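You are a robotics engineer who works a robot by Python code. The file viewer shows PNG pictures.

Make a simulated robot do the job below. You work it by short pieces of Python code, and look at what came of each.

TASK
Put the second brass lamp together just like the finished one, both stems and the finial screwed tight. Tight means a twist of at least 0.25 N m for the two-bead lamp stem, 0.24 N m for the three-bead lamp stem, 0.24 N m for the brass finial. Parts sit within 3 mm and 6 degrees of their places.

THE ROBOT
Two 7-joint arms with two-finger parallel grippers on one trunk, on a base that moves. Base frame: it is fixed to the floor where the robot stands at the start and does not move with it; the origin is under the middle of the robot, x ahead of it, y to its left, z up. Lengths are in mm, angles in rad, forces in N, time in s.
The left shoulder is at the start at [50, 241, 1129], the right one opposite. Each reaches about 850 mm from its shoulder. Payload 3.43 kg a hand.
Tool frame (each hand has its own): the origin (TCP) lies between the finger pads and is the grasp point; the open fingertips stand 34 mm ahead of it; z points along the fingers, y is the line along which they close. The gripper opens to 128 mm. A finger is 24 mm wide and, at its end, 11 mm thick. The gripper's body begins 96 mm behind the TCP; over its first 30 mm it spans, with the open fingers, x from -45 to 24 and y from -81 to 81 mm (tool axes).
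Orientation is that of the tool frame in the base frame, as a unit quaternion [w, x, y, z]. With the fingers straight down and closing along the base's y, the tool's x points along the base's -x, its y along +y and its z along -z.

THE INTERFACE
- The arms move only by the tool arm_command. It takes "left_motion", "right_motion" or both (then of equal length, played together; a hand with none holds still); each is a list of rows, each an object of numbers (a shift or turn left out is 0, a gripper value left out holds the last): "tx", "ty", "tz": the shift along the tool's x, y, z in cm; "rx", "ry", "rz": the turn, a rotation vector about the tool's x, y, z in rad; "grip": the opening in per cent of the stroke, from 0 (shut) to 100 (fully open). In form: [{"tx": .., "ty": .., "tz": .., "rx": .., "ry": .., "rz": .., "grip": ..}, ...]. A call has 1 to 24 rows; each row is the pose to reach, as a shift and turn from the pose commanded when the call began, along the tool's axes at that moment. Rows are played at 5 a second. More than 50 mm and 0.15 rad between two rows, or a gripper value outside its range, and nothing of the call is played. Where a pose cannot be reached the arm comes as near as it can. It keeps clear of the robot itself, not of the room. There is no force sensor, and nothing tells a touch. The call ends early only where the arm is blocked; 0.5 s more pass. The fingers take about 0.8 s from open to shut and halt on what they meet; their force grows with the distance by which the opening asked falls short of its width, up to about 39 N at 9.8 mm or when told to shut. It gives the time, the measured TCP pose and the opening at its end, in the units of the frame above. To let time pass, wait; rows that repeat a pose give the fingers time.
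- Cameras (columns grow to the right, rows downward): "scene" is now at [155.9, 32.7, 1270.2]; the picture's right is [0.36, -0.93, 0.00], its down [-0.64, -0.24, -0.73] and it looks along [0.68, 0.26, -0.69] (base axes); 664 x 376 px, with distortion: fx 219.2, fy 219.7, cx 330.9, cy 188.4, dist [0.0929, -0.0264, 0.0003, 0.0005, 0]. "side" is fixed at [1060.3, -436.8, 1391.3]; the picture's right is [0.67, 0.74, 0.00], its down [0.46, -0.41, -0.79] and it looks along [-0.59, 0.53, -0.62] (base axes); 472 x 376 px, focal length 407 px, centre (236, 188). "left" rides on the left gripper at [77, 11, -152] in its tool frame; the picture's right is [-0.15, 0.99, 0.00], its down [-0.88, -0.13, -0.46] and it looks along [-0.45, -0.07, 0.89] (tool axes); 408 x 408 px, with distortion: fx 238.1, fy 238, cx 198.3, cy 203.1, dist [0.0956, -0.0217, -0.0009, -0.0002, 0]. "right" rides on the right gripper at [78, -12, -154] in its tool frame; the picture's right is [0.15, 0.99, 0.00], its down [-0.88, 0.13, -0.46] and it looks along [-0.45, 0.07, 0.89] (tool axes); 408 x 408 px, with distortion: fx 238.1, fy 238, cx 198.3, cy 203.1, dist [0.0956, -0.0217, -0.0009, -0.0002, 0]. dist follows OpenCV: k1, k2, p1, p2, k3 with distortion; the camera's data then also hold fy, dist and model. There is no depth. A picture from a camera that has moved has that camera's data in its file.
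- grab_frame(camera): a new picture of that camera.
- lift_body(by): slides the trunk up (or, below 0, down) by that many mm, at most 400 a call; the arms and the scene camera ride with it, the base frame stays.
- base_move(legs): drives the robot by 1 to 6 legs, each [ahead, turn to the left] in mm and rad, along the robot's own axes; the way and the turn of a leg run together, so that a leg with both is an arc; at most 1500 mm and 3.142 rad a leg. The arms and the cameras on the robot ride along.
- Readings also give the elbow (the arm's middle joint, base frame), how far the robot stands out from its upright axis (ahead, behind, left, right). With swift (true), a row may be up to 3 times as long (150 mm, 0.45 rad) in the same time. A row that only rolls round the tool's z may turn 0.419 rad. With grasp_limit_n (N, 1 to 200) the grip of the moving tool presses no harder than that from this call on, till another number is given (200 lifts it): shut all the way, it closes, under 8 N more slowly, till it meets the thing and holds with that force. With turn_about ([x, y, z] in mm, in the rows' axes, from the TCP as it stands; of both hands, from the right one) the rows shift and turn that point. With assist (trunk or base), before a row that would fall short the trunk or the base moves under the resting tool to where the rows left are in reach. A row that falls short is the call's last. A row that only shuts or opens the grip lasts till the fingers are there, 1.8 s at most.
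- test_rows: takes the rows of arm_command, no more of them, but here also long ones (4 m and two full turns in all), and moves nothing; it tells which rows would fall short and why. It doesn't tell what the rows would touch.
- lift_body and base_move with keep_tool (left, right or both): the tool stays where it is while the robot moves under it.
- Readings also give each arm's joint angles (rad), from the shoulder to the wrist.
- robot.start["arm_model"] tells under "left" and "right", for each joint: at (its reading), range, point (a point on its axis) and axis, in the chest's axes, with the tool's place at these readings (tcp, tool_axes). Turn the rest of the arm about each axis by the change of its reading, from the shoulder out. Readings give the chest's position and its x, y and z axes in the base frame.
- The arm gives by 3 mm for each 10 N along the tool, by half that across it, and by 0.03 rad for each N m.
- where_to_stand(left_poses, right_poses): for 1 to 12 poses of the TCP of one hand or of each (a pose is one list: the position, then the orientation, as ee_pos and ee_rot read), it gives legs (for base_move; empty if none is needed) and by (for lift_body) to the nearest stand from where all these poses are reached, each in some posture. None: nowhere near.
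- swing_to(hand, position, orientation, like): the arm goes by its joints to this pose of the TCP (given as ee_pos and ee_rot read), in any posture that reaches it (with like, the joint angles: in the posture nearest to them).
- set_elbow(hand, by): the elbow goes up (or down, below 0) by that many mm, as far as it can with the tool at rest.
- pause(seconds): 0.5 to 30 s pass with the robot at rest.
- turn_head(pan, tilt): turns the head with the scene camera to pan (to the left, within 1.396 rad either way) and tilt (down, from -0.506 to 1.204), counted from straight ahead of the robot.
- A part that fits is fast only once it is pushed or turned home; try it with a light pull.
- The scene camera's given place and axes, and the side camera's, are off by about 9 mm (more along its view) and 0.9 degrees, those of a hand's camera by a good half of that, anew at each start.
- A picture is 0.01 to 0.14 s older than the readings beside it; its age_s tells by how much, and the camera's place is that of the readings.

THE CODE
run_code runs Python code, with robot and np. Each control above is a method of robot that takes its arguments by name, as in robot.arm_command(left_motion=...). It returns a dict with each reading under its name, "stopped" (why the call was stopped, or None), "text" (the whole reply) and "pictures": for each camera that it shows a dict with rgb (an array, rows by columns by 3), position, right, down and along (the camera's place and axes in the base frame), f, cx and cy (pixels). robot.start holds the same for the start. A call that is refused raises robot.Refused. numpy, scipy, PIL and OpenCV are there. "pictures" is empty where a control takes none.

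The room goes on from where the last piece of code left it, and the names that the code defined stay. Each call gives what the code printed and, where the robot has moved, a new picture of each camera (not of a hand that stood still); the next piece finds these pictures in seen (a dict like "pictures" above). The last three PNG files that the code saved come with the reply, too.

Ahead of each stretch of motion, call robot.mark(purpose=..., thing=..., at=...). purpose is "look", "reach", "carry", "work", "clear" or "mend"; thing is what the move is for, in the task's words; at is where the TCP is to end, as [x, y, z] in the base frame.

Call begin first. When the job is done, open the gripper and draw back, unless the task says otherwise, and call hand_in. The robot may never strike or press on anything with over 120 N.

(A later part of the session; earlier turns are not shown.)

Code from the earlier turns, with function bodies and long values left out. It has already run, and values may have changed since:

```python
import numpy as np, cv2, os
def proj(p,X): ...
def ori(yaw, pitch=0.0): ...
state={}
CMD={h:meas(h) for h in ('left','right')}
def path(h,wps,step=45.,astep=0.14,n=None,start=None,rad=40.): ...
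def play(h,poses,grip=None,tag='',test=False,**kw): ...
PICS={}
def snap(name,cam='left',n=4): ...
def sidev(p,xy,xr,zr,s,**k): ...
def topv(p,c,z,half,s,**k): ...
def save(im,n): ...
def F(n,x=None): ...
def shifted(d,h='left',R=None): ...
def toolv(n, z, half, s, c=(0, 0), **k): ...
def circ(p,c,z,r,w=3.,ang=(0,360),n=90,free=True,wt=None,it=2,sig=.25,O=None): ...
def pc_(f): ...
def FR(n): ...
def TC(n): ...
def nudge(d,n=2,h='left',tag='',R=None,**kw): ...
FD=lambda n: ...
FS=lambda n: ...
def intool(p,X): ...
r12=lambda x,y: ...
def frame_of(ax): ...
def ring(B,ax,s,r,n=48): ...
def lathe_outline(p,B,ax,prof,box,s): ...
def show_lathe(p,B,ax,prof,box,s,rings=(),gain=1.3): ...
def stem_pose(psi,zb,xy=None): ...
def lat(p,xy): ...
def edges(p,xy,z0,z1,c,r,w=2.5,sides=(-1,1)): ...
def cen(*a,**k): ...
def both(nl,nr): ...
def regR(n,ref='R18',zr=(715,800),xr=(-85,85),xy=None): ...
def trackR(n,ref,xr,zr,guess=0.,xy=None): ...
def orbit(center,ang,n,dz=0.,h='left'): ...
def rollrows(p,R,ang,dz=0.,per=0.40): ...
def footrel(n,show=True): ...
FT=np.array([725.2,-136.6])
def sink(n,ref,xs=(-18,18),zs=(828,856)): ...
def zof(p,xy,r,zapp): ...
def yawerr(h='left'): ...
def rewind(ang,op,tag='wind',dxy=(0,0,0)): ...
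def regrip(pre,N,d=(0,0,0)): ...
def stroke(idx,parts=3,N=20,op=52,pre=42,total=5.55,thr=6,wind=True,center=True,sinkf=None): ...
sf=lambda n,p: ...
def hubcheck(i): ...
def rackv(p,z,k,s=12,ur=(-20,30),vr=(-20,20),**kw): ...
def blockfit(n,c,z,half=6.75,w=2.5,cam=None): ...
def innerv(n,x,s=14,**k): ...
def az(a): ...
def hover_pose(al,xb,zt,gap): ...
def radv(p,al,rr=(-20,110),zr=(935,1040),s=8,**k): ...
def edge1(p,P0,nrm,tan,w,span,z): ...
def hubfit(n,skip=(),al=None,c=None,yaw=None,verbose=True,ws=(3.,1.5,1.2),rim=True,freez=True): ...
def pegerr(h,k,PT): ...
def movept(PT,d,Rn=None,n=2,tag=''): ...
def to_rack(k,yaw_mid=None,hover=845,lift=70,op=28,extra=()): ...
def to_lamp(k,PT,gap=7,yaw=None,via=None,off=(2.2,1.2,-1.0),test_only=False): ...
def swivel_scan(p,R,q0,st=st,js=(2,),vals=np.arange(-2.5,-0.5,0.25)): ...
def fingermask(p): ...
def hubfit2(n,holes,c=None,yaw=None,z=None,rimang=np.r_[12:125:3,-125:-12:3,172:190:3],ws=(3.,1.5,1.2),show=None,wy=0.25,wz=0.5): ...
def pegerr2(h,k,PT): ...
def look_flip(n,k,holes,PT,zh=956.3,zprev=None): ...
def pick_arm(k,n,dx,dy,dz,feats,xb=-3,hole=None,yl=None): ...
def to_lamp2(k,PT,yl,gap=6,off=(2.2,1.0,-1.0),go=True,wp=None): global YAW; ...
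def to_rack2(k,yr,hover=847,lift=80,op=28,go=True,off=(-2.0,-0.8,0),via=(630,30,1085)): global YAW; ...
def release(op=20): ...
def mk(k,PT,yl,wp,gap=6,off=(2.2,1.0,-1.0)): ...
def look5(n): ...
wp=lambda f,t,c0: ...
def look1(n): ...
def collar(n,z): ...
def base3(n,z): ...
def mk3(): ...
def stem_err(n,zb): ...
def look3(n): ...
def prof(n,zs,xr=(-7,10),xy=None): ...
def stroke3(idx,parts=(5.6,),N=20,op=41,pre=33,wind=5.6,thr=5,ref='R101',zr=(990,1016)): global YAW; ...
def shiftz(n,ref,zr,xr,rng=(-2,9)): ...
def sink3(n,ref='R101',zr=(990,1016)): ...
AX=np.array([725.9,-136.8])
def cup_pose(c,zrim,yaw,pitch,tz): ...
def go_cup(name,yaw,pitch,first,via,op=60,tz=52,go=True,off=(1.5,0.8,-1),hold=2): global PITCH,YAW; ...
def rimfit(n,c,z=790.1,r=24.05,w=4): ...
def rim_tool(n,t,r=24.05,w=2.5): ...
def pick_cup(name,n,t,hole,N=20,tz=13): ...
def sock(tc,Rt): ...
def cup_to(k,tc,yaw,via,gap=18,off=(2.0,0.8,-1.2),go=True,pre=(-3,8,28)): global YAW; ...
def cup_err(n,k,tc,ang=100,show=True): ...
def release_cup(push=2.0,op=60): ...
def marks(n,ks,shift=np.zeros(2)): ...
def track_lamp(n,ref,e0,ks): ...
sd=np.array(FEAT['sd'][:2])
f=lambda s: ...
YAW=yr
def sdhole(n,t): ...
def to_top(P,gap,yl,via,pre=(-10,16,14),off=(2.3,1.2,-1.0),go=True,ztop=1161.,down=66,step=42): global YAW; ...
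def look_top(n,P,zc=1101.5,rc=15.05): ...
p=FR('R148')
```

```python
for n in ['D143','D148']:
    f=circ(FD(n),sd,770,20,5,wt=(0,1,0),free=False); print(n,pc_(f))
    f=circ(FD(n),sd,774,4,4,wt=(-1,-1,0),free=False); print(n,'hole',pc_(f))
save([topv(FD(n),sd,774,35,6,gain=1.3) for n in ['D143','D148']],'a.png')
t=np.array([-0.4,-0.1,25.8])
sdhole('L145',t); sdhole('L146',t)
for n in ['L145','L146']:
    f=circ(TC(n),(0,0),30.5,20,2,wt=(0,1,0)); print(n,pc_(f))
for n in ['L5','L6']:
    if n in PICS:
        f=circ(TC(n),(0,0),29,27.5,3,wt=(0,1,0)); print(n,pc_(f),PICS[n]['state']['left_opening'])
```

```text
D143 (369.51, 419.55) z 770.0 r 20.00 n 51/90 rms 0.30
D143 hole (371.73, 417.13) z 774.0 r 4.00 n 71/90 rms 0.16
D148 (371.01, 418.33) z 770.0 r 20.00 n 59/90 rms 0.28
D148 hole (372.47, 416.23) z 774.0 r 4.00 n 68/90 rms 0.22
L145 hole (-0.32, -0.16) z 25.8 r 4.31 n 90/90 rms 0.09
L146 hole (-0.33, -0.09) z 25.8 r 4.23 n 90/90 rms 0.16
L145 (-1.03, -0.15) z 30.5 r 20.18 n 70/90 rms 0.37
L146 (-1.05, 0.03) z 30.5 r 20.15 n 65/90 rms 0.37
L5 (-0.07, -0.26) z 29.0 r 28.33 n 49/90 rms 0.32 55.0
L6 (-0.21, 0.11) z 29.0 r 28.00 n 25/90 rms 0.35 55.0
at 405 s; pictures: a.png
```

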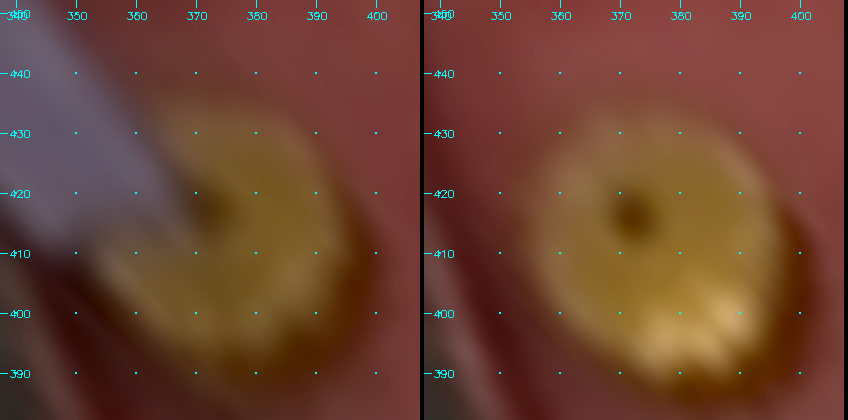

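```python
sd=np.array([372.6,416.2])
y0=YAW; yl=3.33; f=lambda s: ori(y0+(yl-y0)*s); c0=CMD['left'][0]
hov=np.r_[sd,826]+[0.5,0.5,0]
ps=path('left',[(c0+[-40,62,10],f(0.05)),([640,20,1150],f(0.2)),([480,270,960],f(0.7)),(hov+[8,-10,40],f(0.98)),(hov+[0,0,6],f(1))],step=44,rad=40)+[(hov,f(1))]
r=play('left',ps,test=True); assert 'every row' in r['text']
for p_,R_ in ps: print(np.round(p_),end=' ')
robot.mark(purpose='mend',thing='small scalloped disc',at=[*sd,799])
play('left',ps,grip=52,tag='back to disc'); YAW=yl
snap('L149')
p=F('L149'); f_=circ(p,sd,774.3,4.2,3,free=False); f_=circ(p,f_['c'],774.3,4.2,1.2); print(pc_(f_)); print(p['tcp'],intool(p,[*f_['c'],774.3]))
save(topv(p,sd,770.5,35,9),'a.png')
```

```text
20 every row is in reach
[ 714. -114. 1208.] [ 691.  -78. 1212.] [ 673.  -44. 1194.] [ 656.  -11. 1172.] [ 639.   21. 1149.] [ 620.   52. 1126.] [ 600.   83. 1102.] [ 580.  113. 1079.] [ 561.  144. 1056.] [ 541.  174. 1033.] [ 522.  205. 1009.] [502. 236. 986.] [482. 266. 963.] [461. 297. 942.] [438. 327. 921.] [416. 358. 900.] [394. 389. 879.] [377. 412. 848.] [373. 417. 832.] [373. 417. 826.] [213] left t 409.3 pos [368.9 415.4 825.2] err [-4.2 -1.3 -0.8] rot err(base,mrad) [-1.99 -0.19  1.97] open 52.0 q [1.766, 2.363, -2.063, 1.977, -1.845, 1.306, -0.093] chest [232.1, -159.7, 1194.7]
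(372.80, 414.98) z 774.3 r 4.32 n 90/90 rms 0.13
[368.9 415.4 825.2] [ 3.72  1.07 50.9 ]
at 409 s; pictures: scene, left, side, a.png
```

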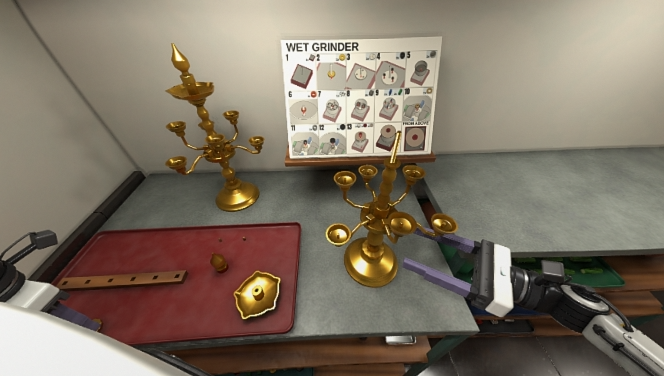

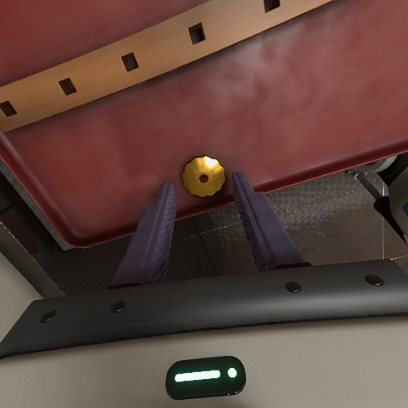

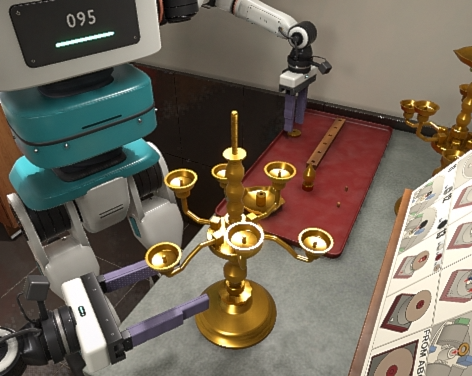

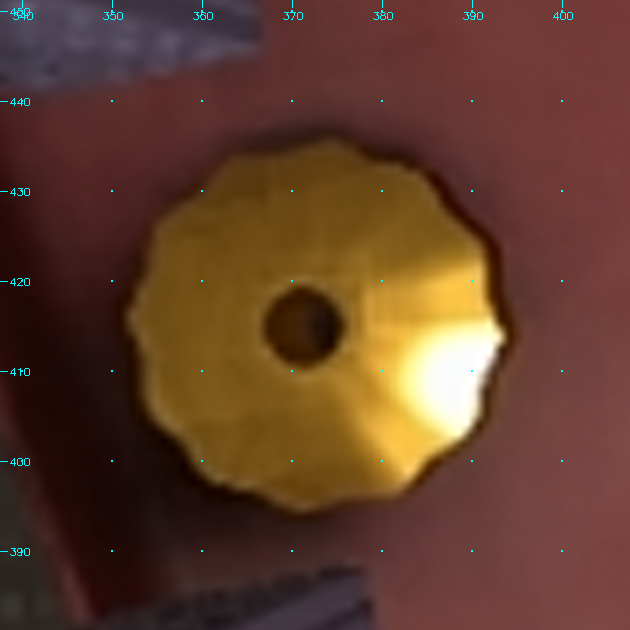

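```python
sd=np.array([372.8,415.0])
c0,R=CMD['left']
tg=np.r_[c0[:2]+[2.4,-0.5],799.6]
play('left',[(c0+[1.8,-0.4,-14],R),(tg+[0,0,3],R),(tg,R)],tag='down')
snap('L150')
p=F('L150'); f_=circ(p,sd,774.3,4.2,3,free=False); f_=circ(p,f_['c'],774.3,4.2,1.2); print(pc_(f_)); print(p['tcp'],intool(p,[*f_['c'],774.3]))
save(toolv('L150',31,45,7),'a.png')
```

```text
[214] left t 410.2 pos [373.5 414.1 799.4] err [-2.  -2.1 -0.2] rot err(base,mrad) [-2.18  1.8  -4.19] open 52.0 q [1.787, 2.325, -2.159, 1.932, -1.874, 1.234, -0.075] chest [232.3, -159.6, 1194.7]
(372.87, 414.37) z 774.3 r 4.31 n 90/90 rms 0.09
[373.5 414.1 799.4] [-0.52 -0.42 25.1 ]
at 410 s; pictures: scene, left, side, a.png
```

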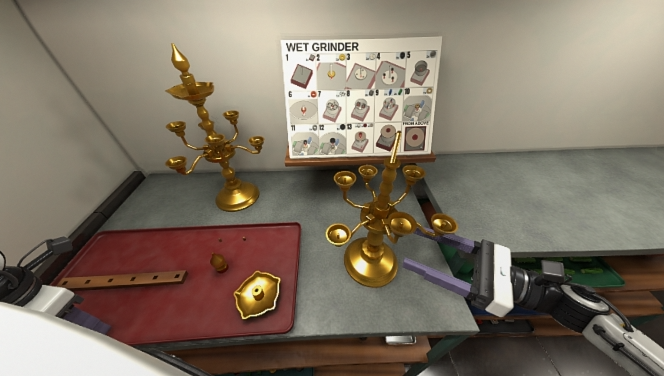

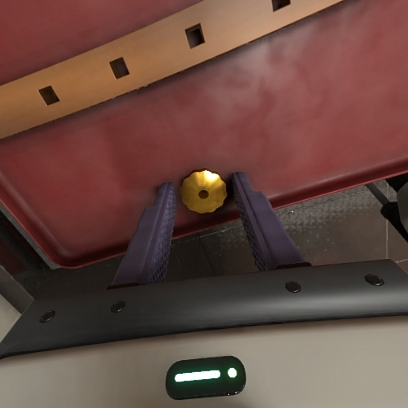

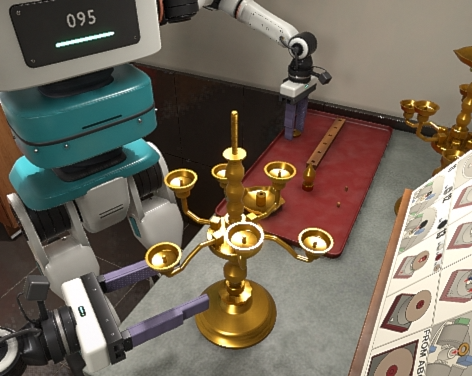

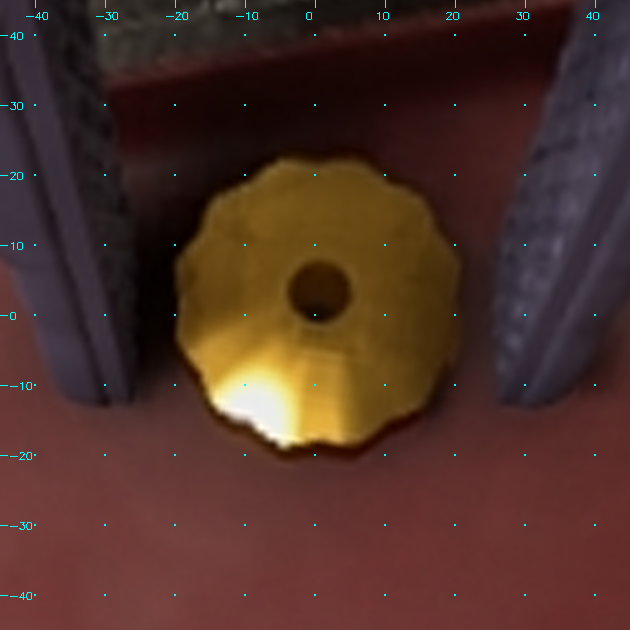

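```python
a=shifted([0,0,-0.5])
play('left',[a,a,a,a],grip=[42,0,0,0],tag='grip',grasp_limit_n=200)
snap('L151'); t=np.array([-0.4,-0.1,24.6]); sdhole('L151',t)
c0,R=CMD['left']
play('left',[(c0+[0,0,z],R) for z in (5,16,26,30)],tag='lift')
snap('L152'); sdhole('L152',t)
save([toolv('L151',30,35,7),toolv('L152',30,35,7)],'a.png')
```

```text
[215] left t 411.6 pos [373.5 414.  799.4] err [-2.  -2.2  0.3] rot err(base,mrad) [-0.19  1.99 -4.19] open 39.1 q [1.787, 2.325, -2.161, 1.934, -1.876, 1.232, -0.073] chest [232.2, -159.6, 1194.7]
L151 hole (-0.36, -0.14) z 24.6 r 4.32 n 90/90 rms 0.06
[216] left t 412.7 pos [375.5 416.2 829.8] err [0.  0.  0.7] rot err(base,mrad) [-2.18  1.8  -4.19] open 39.1 q [1.756, 2.342, -2.047, 1.974, -1.831, 1.314, -0.082] chest [232.2, -159.5, 1193.8]
L152 hole (-0.35, -0.20) z 24.6 r 4.29 n 90/90 rms 0.07
at 413 s; pictures: scene, left, side, a.png
```

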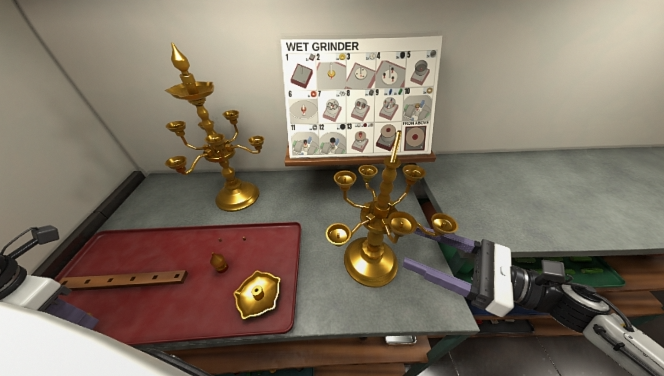

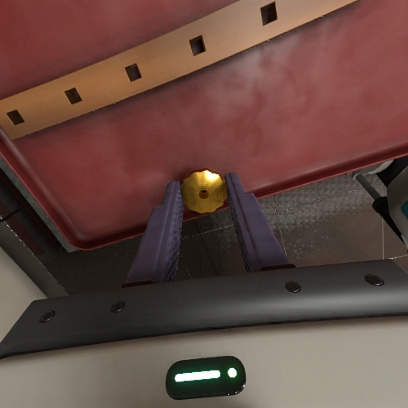

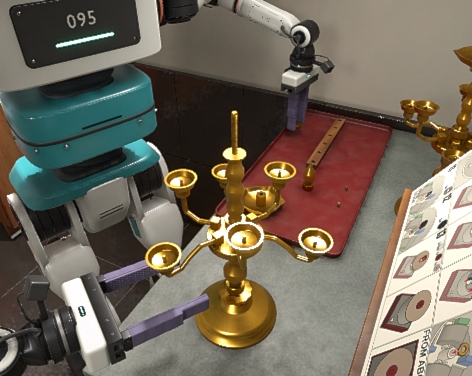

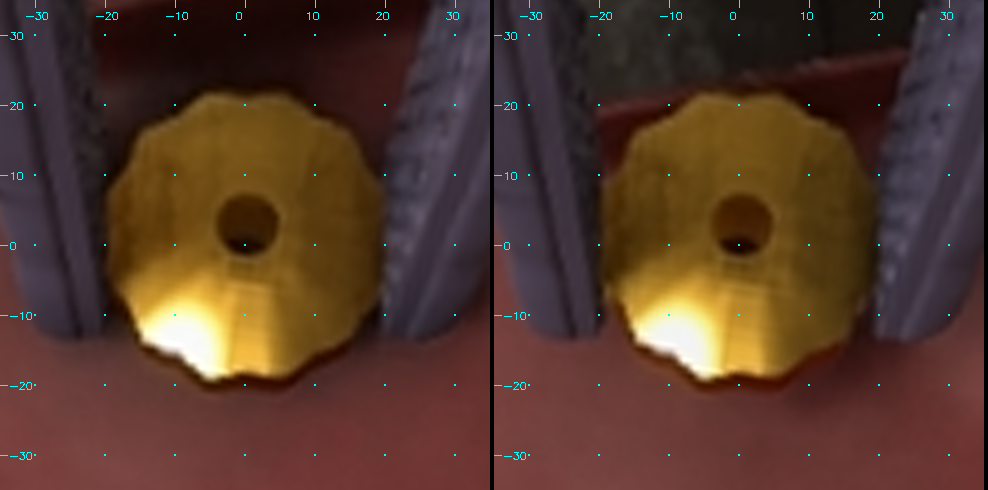

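```python
PD=np.array([-0.36,-0.15,34.3])
y0=YAW; yl=2.41; f=lambda s: ori(y0+(yl-y0)*s); R=f(1); c0=CMD['left'][0]
tgt=np.r_[AX,1161+7]-R@PD+np.array([3.0,2.2,0.5])
ps=path('left',[(c0+[22,-32,42],f(0.05)),([480,270,960],f(.3)),([640,20,1150],f(.75)),([685,-65,1210],f(.9)),(tgt+[-10,16,13],f(.99)),(tgt+[0,0,4],R)],step=42,rad=30,astep=0.148)
ps=[(c0+(ps[0][0]-c0)*0.35,CMD['left'][1])]+ps+[(tgt,R)]
print(len(ps))
r=play('left',ps+[(tgt-[0,0,66],R)],test=True); assert 'every row' in r['text'] and len(ps)<=24
robot.mark(purpose='carry',thing='small scalloped disc',at=[*AX,1136])
play('left',ps,tag='over top stud'); YAW=yl
print(state['left_opening'])
e=look_top(153,PD); sdhole('L153',t)
```

```text
22
23 every row is in reach
[217] left t 417.5 pos [ 726.2 -135.8 1202.9] err [-2.87 -0.85  0.1 ] rot err(base,mrad) [-3.3  -3.02  1.41] open 39.1 q [2.094, 0.155, -1.606, 1.086, -1.126, 1.843, 0.288] chest [232.2, -159.6, 1194.6]
39.1
collar (724.54, -135.75) z 1101.5 r 15.05 n 38/42 rms 0.19 part bottom z 1168.6; err along cam 1.04 across 1.20 [1.57 0.2 ]
foot rel [-0.77 -1.  ]
L153 hole (-0.19, -0.15) z 24.6 r 4.24 n 90/90 rms 0.11
at 418 s; pictures: scene, left, side, b.png, a.png
```

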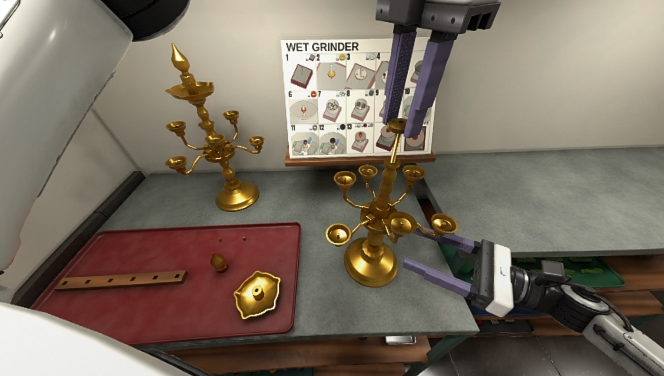

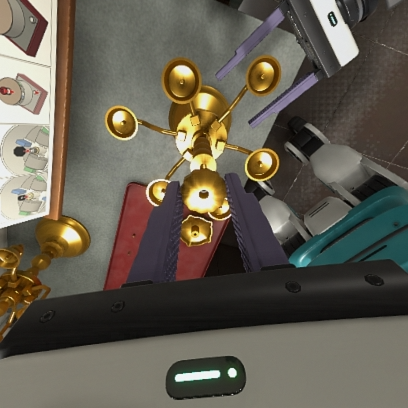

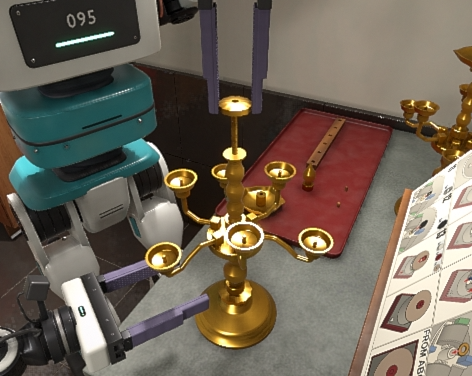

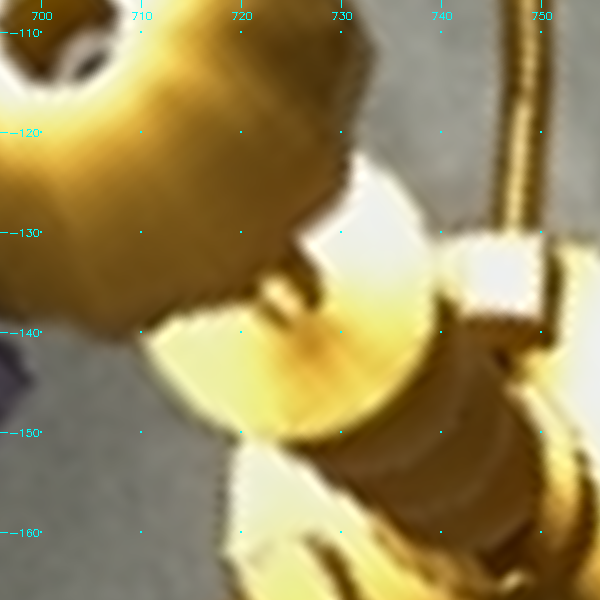

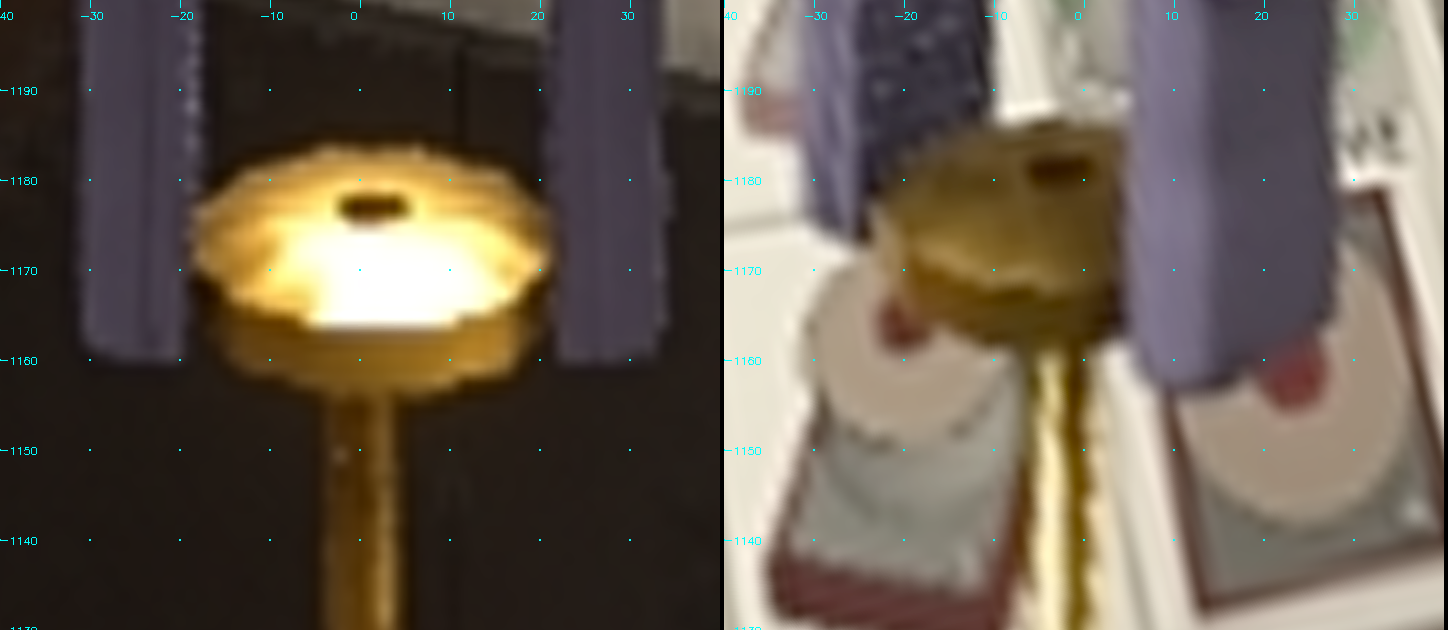

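```python
def blobx(p,xy,z,hw=7,hz=4.5):
    im=sidev(p,xy,(-15,15),(z-hz,z+hz),10,grid=0).astype(float)[...,0]
    xs=np.arange(-15,15,.1)+.05; zs=np.arange(z+hz,z-hz,-.1)[:im.shape[0]]-.05
    lo=im.min(); hi=np.percentile(im,75); w=np.clip((lo+0.5*(hi-lo))-im,0,None)
    from scipy import ndimage as ndi
    lab,n=ndi.label(w>0); k=lab[np.unravel_index(im.argmin(),im.shape)]; w=w*(lab==k)
    return float((w.sum(0)*xs).sum()/w.sum()), float((w.sum(1)*zs).sum()/w.sum())
snap('D153','side',12); snap('S153','scene',12)
print('side hole',blobx(FD('D153'),AX,1177,hz=3),'scene hole',blobx(FS('S153'),AX,1181.5,hz=2.5))
print(lat(FD('D153'),AX),lat(FS('S153'),AX))
save([sidev(FS('S153'),AX,(-20,20),(1090,1195),8,gain=1.3,grid=5),sidev(FS('S148'),AX,(-20,20),(1090,1195),8,gain=1.3,grid=5),sidev(FD('D153'),AX,(-20,20),(1090,1195),8,grid=5)],'a.png')
save(toolv('L153',40,12,25,grid=2,c=(-3,0)),'b.png')
```

```text
side hole (-14.275909993381868, 1179.3938368630052) scene hole (-2.7329315716729186, 1180.9493370346975)
[0.66 0.75] [-0.01 -1.  ]
at 418 s; pictures: a.png, b.png
```

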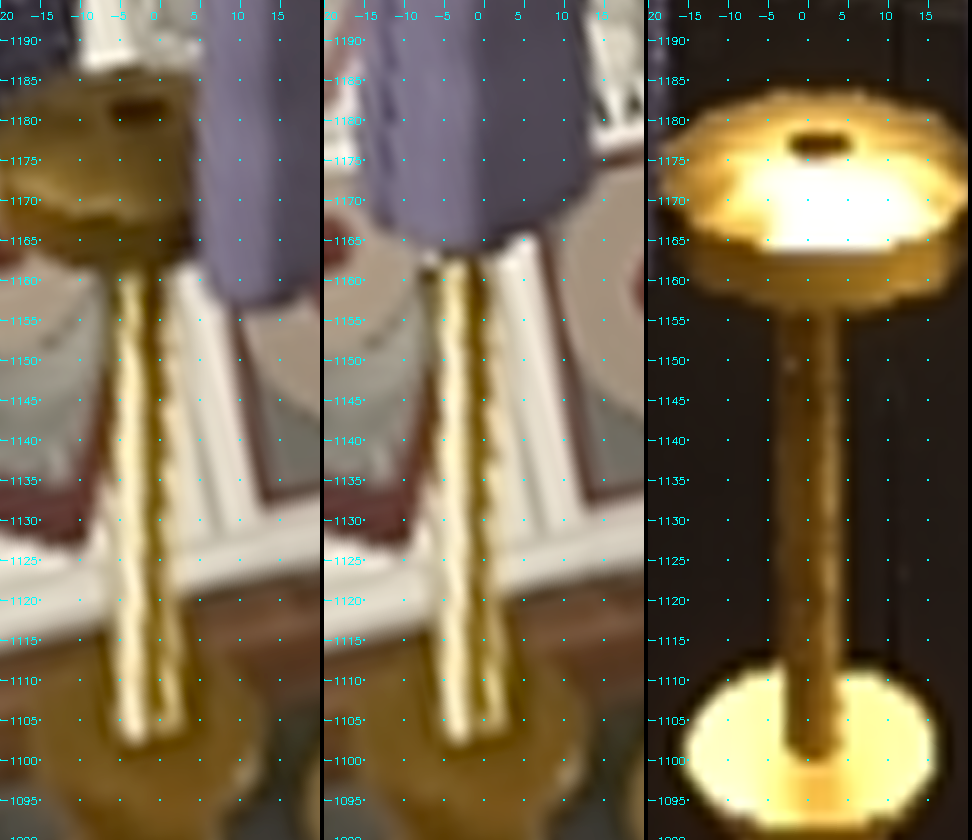

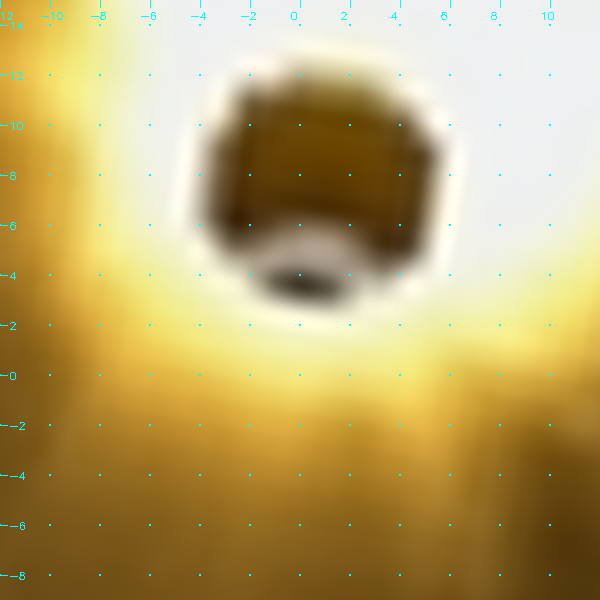

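```python
p=FS('S153')
save([sidev(p,AX,(-40,40),(980,1200),4.5,gain=1.3,grid=10),sidev(p,AX,(-85,85),(700,920),4.5,gain=1.3,grid=10)],'a.png')
for z0,z1,r in [(1098,1104,15),(1104,1112,3.7),(1112,1120,3.7),(1130,1140,3.7),(1140,1150,3.7),(1150,1158,3.7)]:
    print(z0,edges(p,AX,z0,z1,-2,r,2.5))
q=FD('D153')
for z0,z1,r,c in [(1100,1103,15,.3),(1115,1130,3.8,.3),(1130,1145,3.8,.3),(1145,1155,3.8,.3),(1176.5,1177.5,4,1.5),(1185,1200,20,1.5),(1185,1200,31.8,1.5),(1165,1180,31.8,1.5)]:
    print(z0,r,cen(q,AX,z0,z1,c,r,2.5))
f=circ(p,AX,765,74.44,5,ang=[(90,270)],wt=(0,0,-1),free=False); print(pc_(f))
f=circ(p,AX,1101.5,15,3,ang=[(-110,110)],free=False); print(pc_(f))
f=circ(p,AX,1178.3,4.2,4,wt=(-1,-1,0),free=False); print(pc_(f))
```

```text
1098 [-16.26  12.67]
1104 [-4.95  1.62]
1112 [-4.95  1.62]
1130 [-5.11  0.57]
1140 [-5.05  0.62]
1150 [-4.69  0.39]
1100 15 (0.21, 15.36)
1115 3.8 (-0.06, 3.79)
1130 3.8 (-0.24, 3.79)
1145 3.8 (-0.15, 3.8)
1176.5 4 (1.48, 3.86)
1185 20 (1.83, 19.53)
1185 31.8 (1.49, 32.45)
1165 31.8 (1.55, 32.55)
(721.11, -136.53) z 765.0 r 74.44 n 34/45 rms 0.25
(729.76, -135.22) z 1101.5 r 15.00 n 30/55 rms 0.23
(721.13, -137.53) z 1178.3 r 4.20 n 23/90 rms 0.28
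at 418 s; pictures: a.png
```

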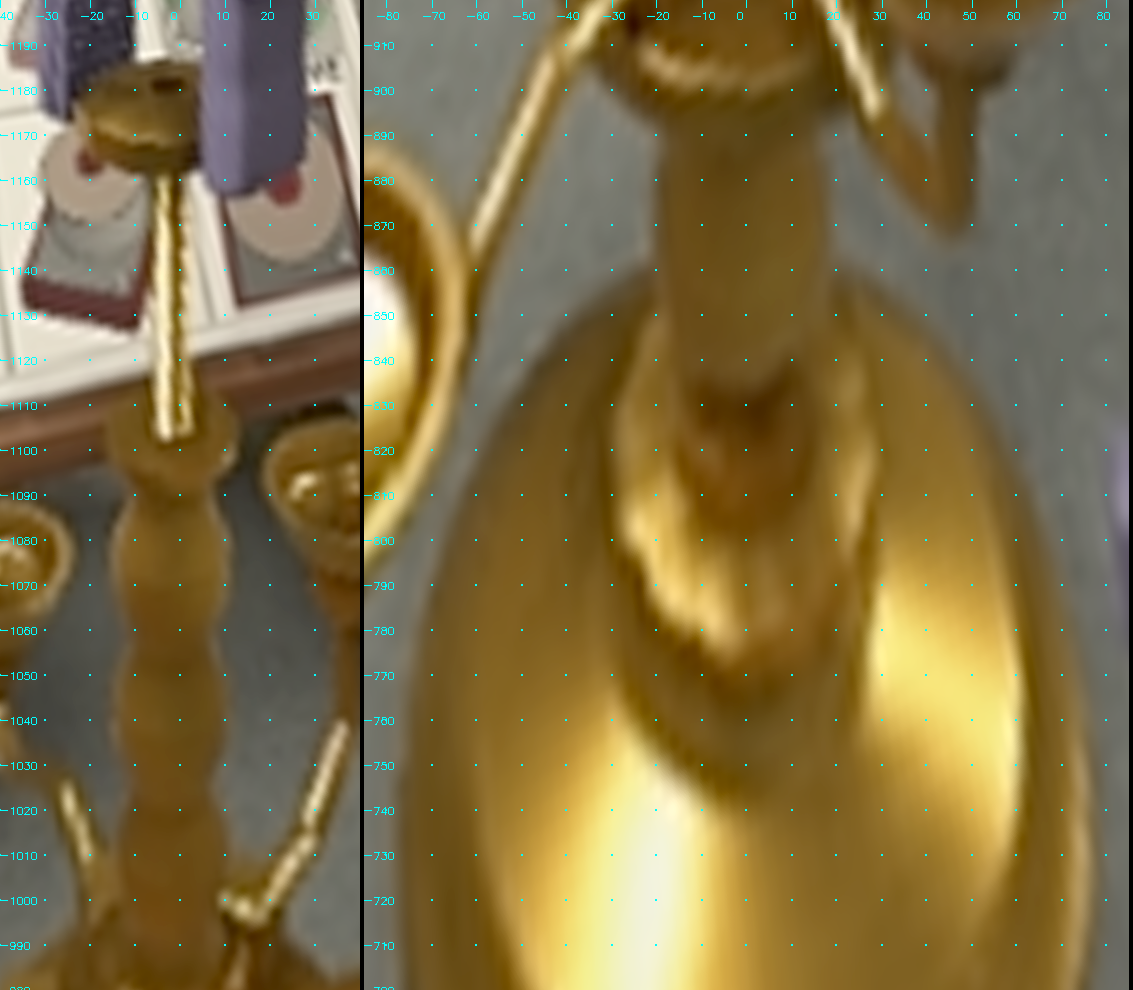

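```python
nudge([-1.3,-0.25,-3.5],tag='align')
def top_err(n,P,zh,rh=4,zs=(1125,1150)):
    e=look_top(n,P); q=FD('D%d'%n); s=cen(q,AX,*zs,0,3.8,2.5)[0]; X=F('L%d'%n); X=X['tcp']+X['Rt']@P
    c0=(X[:2]-AX)@lat(q,AX)+0.6
    print('side: stud %.2f hole'%s,cen(q,AX,zh-.5,zh+.5,c0,rh,2.5),'fingers',cen(q,AX,X[2]+5,X[2]+25,c0,state['left_opening']/2+12.9,2.5))
    return e
e=top_err(154,PD,1173.7); print('scene hole',blobx(FS('S154'),AX,1177.7,hz=2.5))
```

```text
[218] left t 418.4 pos [ 724.1 -136.  1199.9] err [-3.67 -0.8   0.6 ] rot err(base,mrad) [-3.3  -3.02  1.41] open 39.1 q [2.11, 0.162, -1.635, 1.103, -1.098, 1.822, 0.29] chest [232.8, -159.9, 1193.2]
collar (724.22, -136.24) z 1101.5 r 15.05 n 37/42 rms 0.19 part bottom z 1165.6; err along cam -0.46 across 0.20 [-0.21  0.45]
foot rel [ 1.18 -1.48]
side: stud -0.08 hole (0.42, 4.0) fingers (0.5, 32.25)
scene hole (-2.8491144118623306, 1176.7620039302792)
at 418 s; pictures: scene, left, side, b.png, a.png
```

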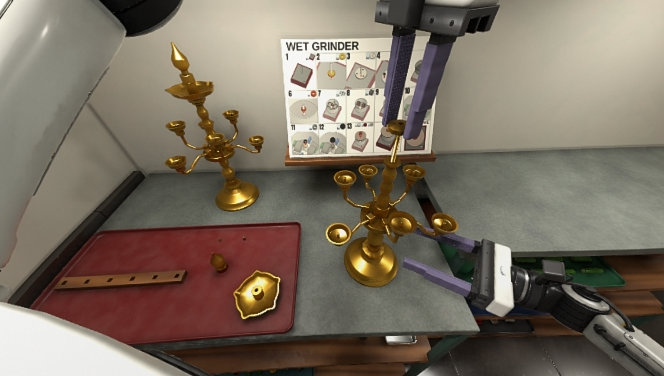

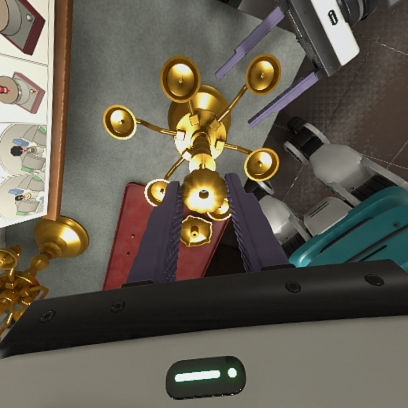

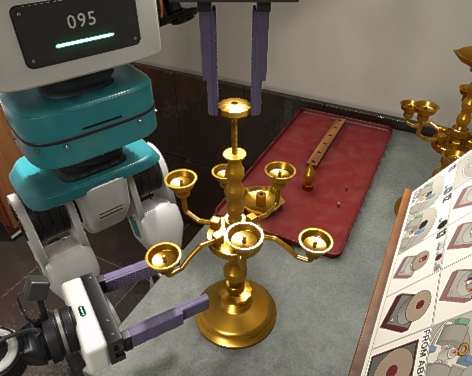

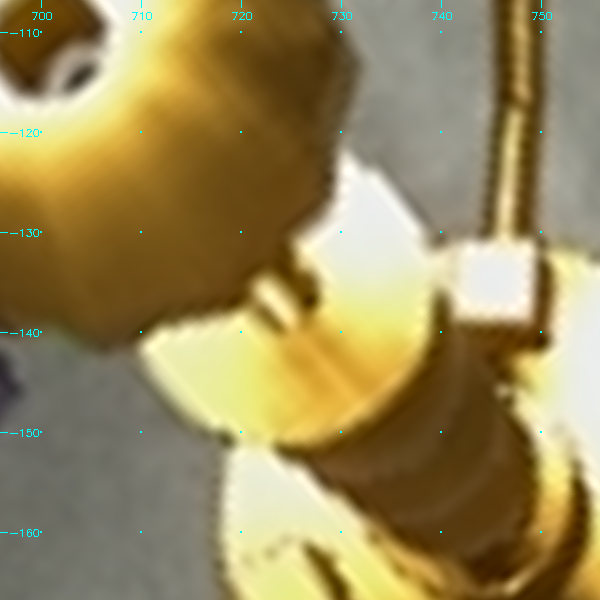

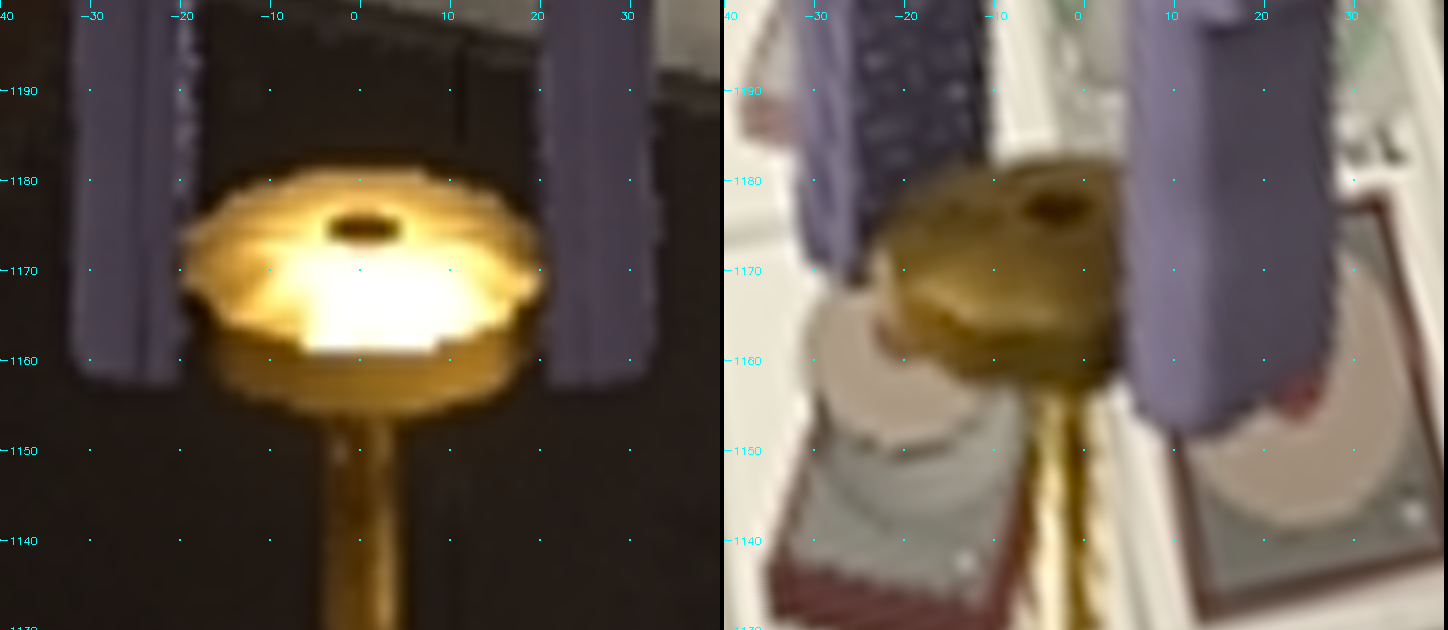

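```python
c0,R=CMD['left']
play('left',[(c0+[0,-0.4,z],R) for z in (-1.5,-4,-7,-9)],tag='enter')
e=top_err(155,PD,1165.7); sdhole('L155',t)
```

```text
[219] left t 419.5 pos [ 725.2 -136.8 1190.8] err [-2.57 -1.2   0.5 ] rot err(base,mrad) [-0.72 -1.87  1.41] open 39.1 q [2.096, 0.168, -1.639, 1.124, -1.105, 1.806, 0.3] chest [232.7, -159.9, 1193.2]
collar (725.20, -135.70) z 1101.5 r 15.05 n 35/42 rms 0.20 part bottom z 1156.5; err along cam 0.47 across -0.70 [-0.12 -0.83]
foot rel [ 1.09 -0.21]
side: stud -0.38 hole (-0.19, 3.62) fingers (-0.19, 32.47)
L155 hole (-0.68, -0.46) z 24.6 r 3.81 n 71/90 rms 0.29
at 419 s; pictures: scene, left, side, b.png, a.png
```

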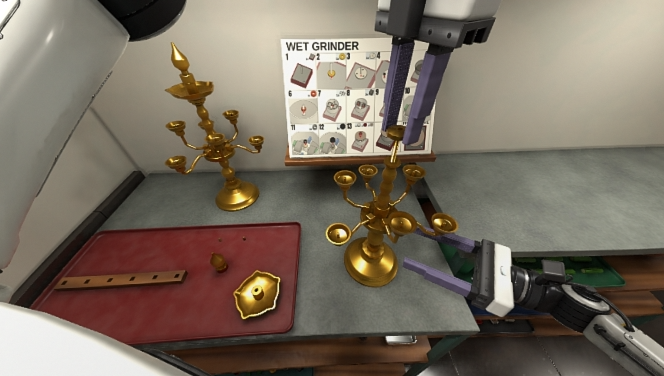

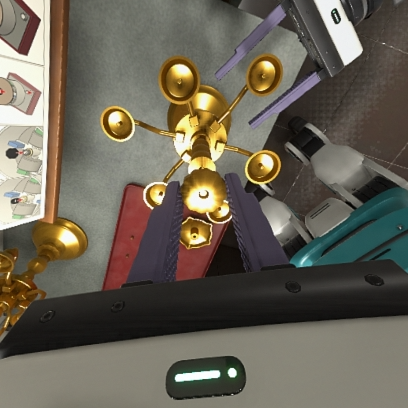

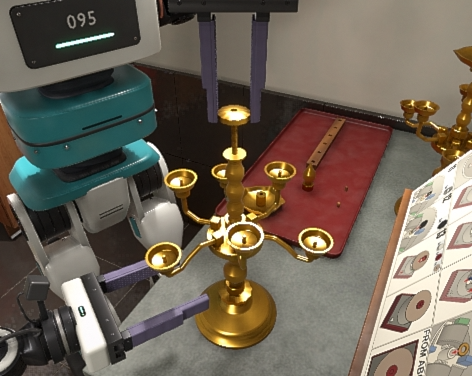

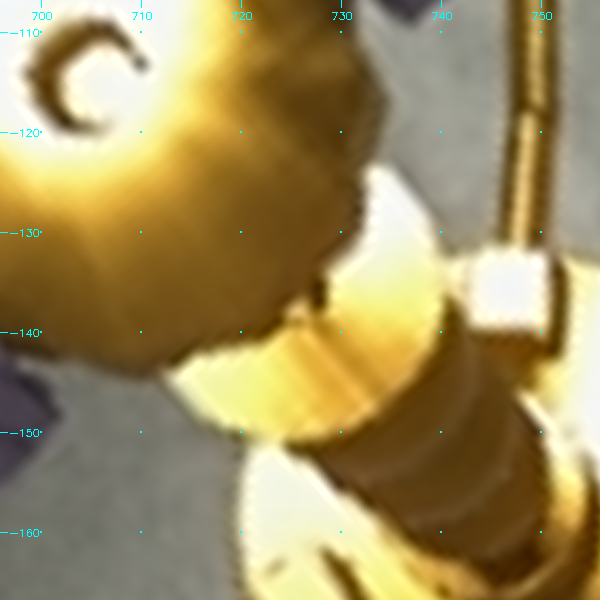

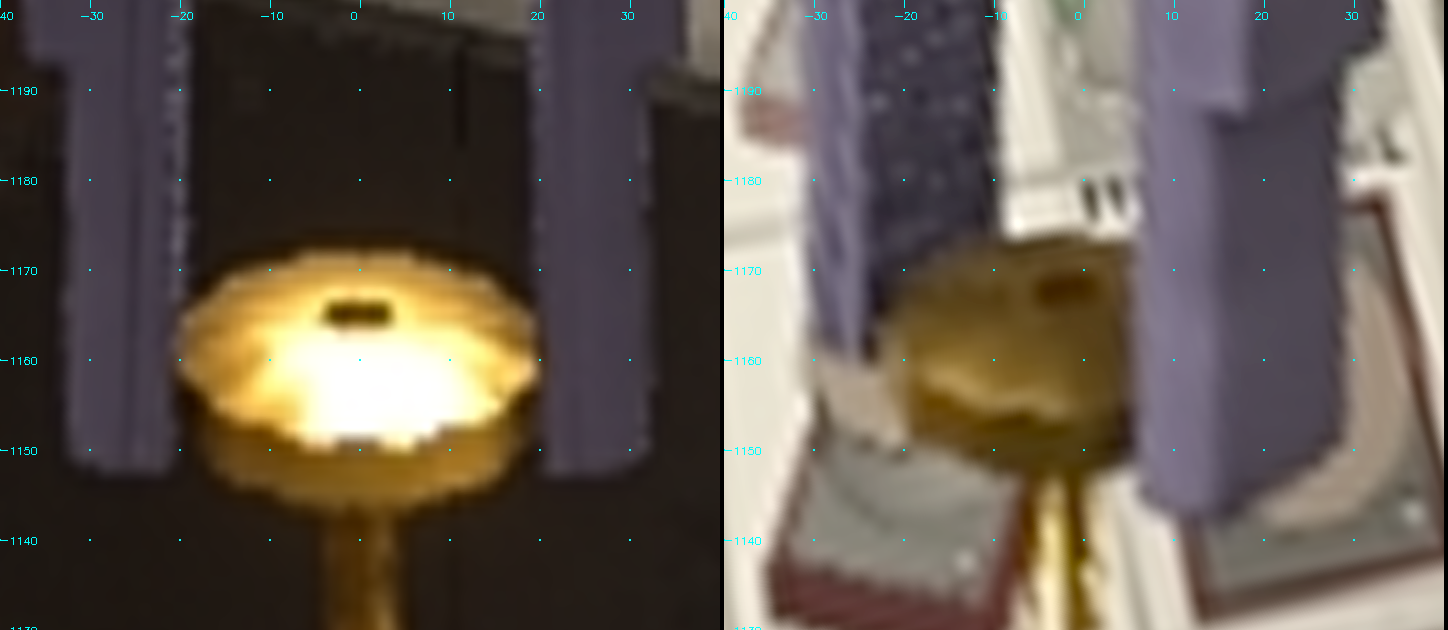

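```python
c0,R=CMD['left']
play('left',[(c0+[0,0.2,z],R) for z in (-7,-20,-34,-46,-52.5,-54.8)],tag='slide down')
snap('L156'); snap('D156','side'); sdhole('L156',t)
save([sidev(FD('D156'),AX,(-40,40),(1070,1170),7),toolv('L156',30,40,8)],'a.png')
```

```text
[220] left t 420.8 pos [ 725.5 -137.  1140.8] err [-2.27 -1.6   5.3 ] rot err(base,mrad) [-4.02 -4.89  3.28] open 39.1 q [2.025, 0.215, -1.669, 1.255, -1.15, 1.705, 0.354] chest [234.2, -158.1, 1193.1]
L156 hole (-0.42, -0.27) z 24.6 r 4.41 n 67/90 rms 0.23
at 421 s; pictures: scene, left, side, a.png
```

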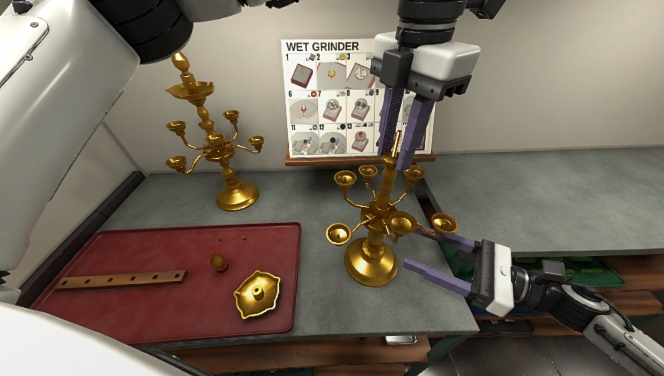

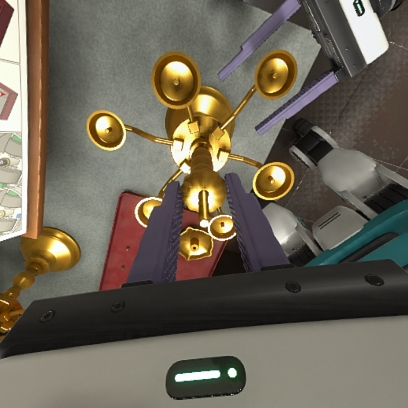

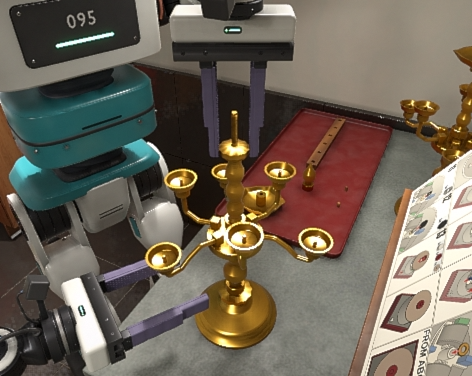

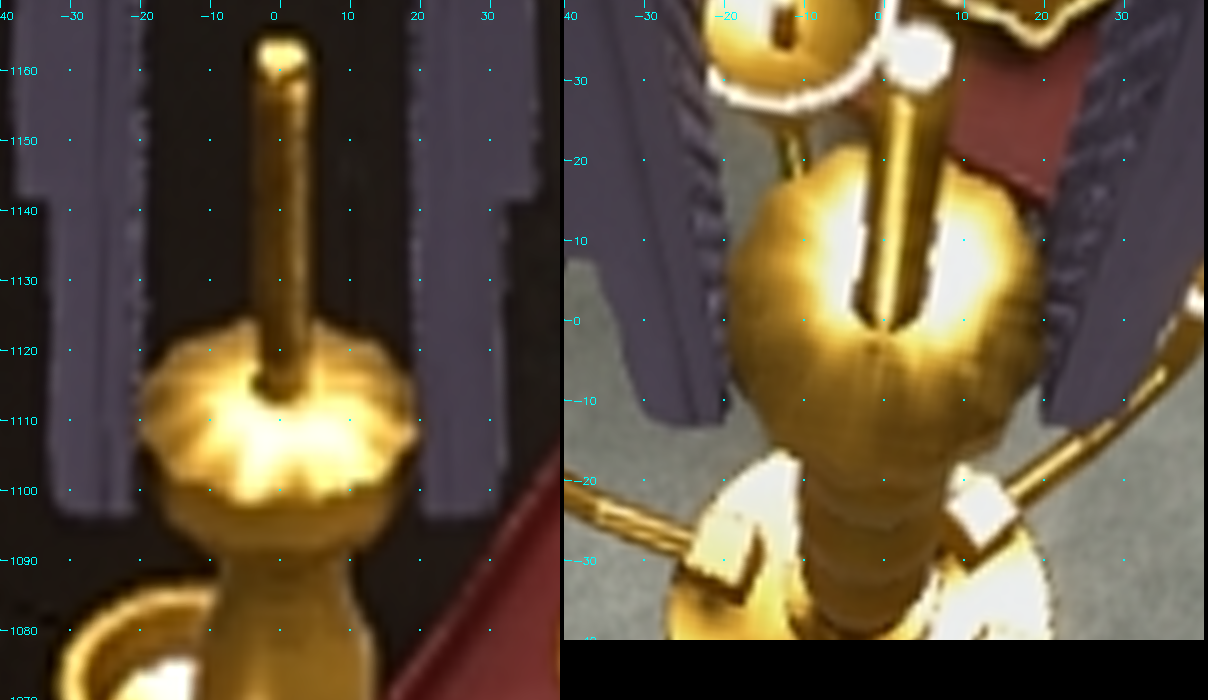

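```python
X=np.array([825,381,1135.])
def camof(k):
    return {'L':F,'R':FR,'S':FS,'D':FD}[k[0]](k)
cand=[]
for k in PICS:
    try: p=camof(k)
    except Exception as ex: continue
    d=X-p['position']; zc=d@p['along']
    if zc<50 or zc/np.linalg.norm(d)<0.5: continue
    uv=proj(p,X); H,W=p['rgb'].shape[:2]
    if 15<uv[0]<W-15 and 15<uv[1]<H-15: cand.append((k,round(float(np.linalg.norm(d)/p['f']),2),round(float(np.degrees(np.arcsin(-d[2]/np.linalg.norm(d))))),uv.round()))
for c in cand: print(c)
X=np.array([543.3,108.4,785]); cand=[]
for k in PICS:
    if k[0]!='L': continue
    try: p=camof(k)
    except Exception as ex: continue
    d=X-p['position']; zc=d@p['along']
    if zc<50 or zc/np.linalg.norm(d)<0.5: continue
    uv=proj(p,X); H,W=p['rgb'].shape[:2]
    if 15<uv[0]<W-15 and 15<uv[1]<260: cand.append((round(float(np.linalg.norm(d)/p['f']),2),k,round(float(np.degrees(np.arcsin(-d[2]/np.linalg.norm(d))))),tuple(uv.round())))
for c in sorted(cand)[:14]: print(c)
```

```text
('S0', 3.53, 11, array([299.,  43.]))
('S1', 3.16, 12, array([176.,  57.]))
('L2', 1.43, 0, array([214., 243.]))
('S2', 3.16, 12, array([176.,  57.]))
('S3', 3.16, 12, array([178.,  60.]))
('S6', 3.16, 12, array([177.,  58.]))
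('S12', 3.17, 13, array([179.,  62.]))
('S18', 3.16, 12, array([177.,  58.]))
('S38', 3.16, 12, array([177.,  58.]))
('S39', 3.16, 12, array([177.,  58.]))
('S66', 3.16, 12, array([177.,  59.]))
('S67', 3.16, 12, array([177.,  59.]))
('S68', 3.16, 12, array([177.,  59.]))
('S69', 3.16, 12, array([177.,  59.]))
('S70', 3.16, 12, array([177.,  59.]))
('S72', 3.16, 12, array([177.,  57.]))
('S74', 3.16, 12, array([177.,  58.]))
('S75', 3.16, 12, array([177.,  58.]))
('S76', 3.16, 12, array([177.,  58.]))
('S77', 3.16, 12, array([177.,  59.]))
('S78', 3.16, 12, array([178.,  59.]))
('S79', 3.16, 12, array([178.,  60.]))
('S81', 3.16, 12, array([176.,  56.]))
('S86', 3.16, 12, array([177.,  57.]))
('S88', 3.15, 11, array([175.,  54.]))
('S93', 3.15, 11, array([175.,  54.]))
('S109', 3.15, 11, array([174.,  52.]))
('S115', 3.14, 11, array([173.,  49.]))
('S121', 3.25, 18, array([192.,  92.]))
('S147', 3.23, 17, array([191.,  88.]))
('S148', 3.23, 17, array([191.,  88.]))
('S153', 3.23, 17, array([191.,  88.]))
('S154', 3.23, 17, array([190.,  87.]))
('S155', 3.23, 17, array([190.,  88.]))
(1.03, 'L122', 62, (np.float64(38.0), np.float64(22.0)))
(1.37, 'L13', 49, (np.float64(363.0), np.float64(116.0)))
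(1.83, 'L10', 53, (np.float64(149.0), np.float64(238.0)))
(1.97, 'L0', 67, (np.float64(131.0), np.float64(160.0)))
(2.05, 'L142', 64, (np.float64(54.0), np.float64(50.0)))
(2.08, 'L141', 64, (np.float64(57.0), np.float64(52.0)))
(2.2, 'L140', 66, (np.float64(66.0), np.float64(52.0)))
(2.21, 'L118', 51, (np.float64(389.0), np.float64(73.0)))
(2.26, 'L117', 52, (np.float64(387.0), np.float64(71.0)))
(2.3, 'L107c', 60, (np.float64(373.0), np.float64(20.0)))
(2.3, 'L108a', 60, (np.float64(372.0), np.float64(19.0)))
(2.35, 'L83', 44, (np.float64(314.0), np.float64(258.0)))
(2.36, 'L82', 44, (np.float64(313.0), np.float64(258.0)))
(2.37, 'L81', 44, (np.float64(313.0), np.float64(256.0)))
at 421 s; pictures: none, as the robot has not moved
```

```python
snap('S156','scene',24); snap('D156','side',12)
MA=np.array([825,381.])
save([sidev(F('L2'),MA,(-80,80),(1080,1240),4,gain=1.3),sidev(FS('S156'),MA,(-80,80),(1080,1240),4,gain=1.3)],'a.png')
bw=np.array([543.3,108.4])
save([topv(F('L122'),bw,785,70,3.2),topv(F('L13'),bw,785,70,3.2),topv(F('L0'),bw,785,70,3.2)],'b.png')
save([topv(FS('S156'),MA,1130,110,3,gain=1.3),topv(FS('S156'),bw,785,70,4.5)],'c.png')
```

```text
at 421 s; pictures: a.png, b.png, c.png
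```

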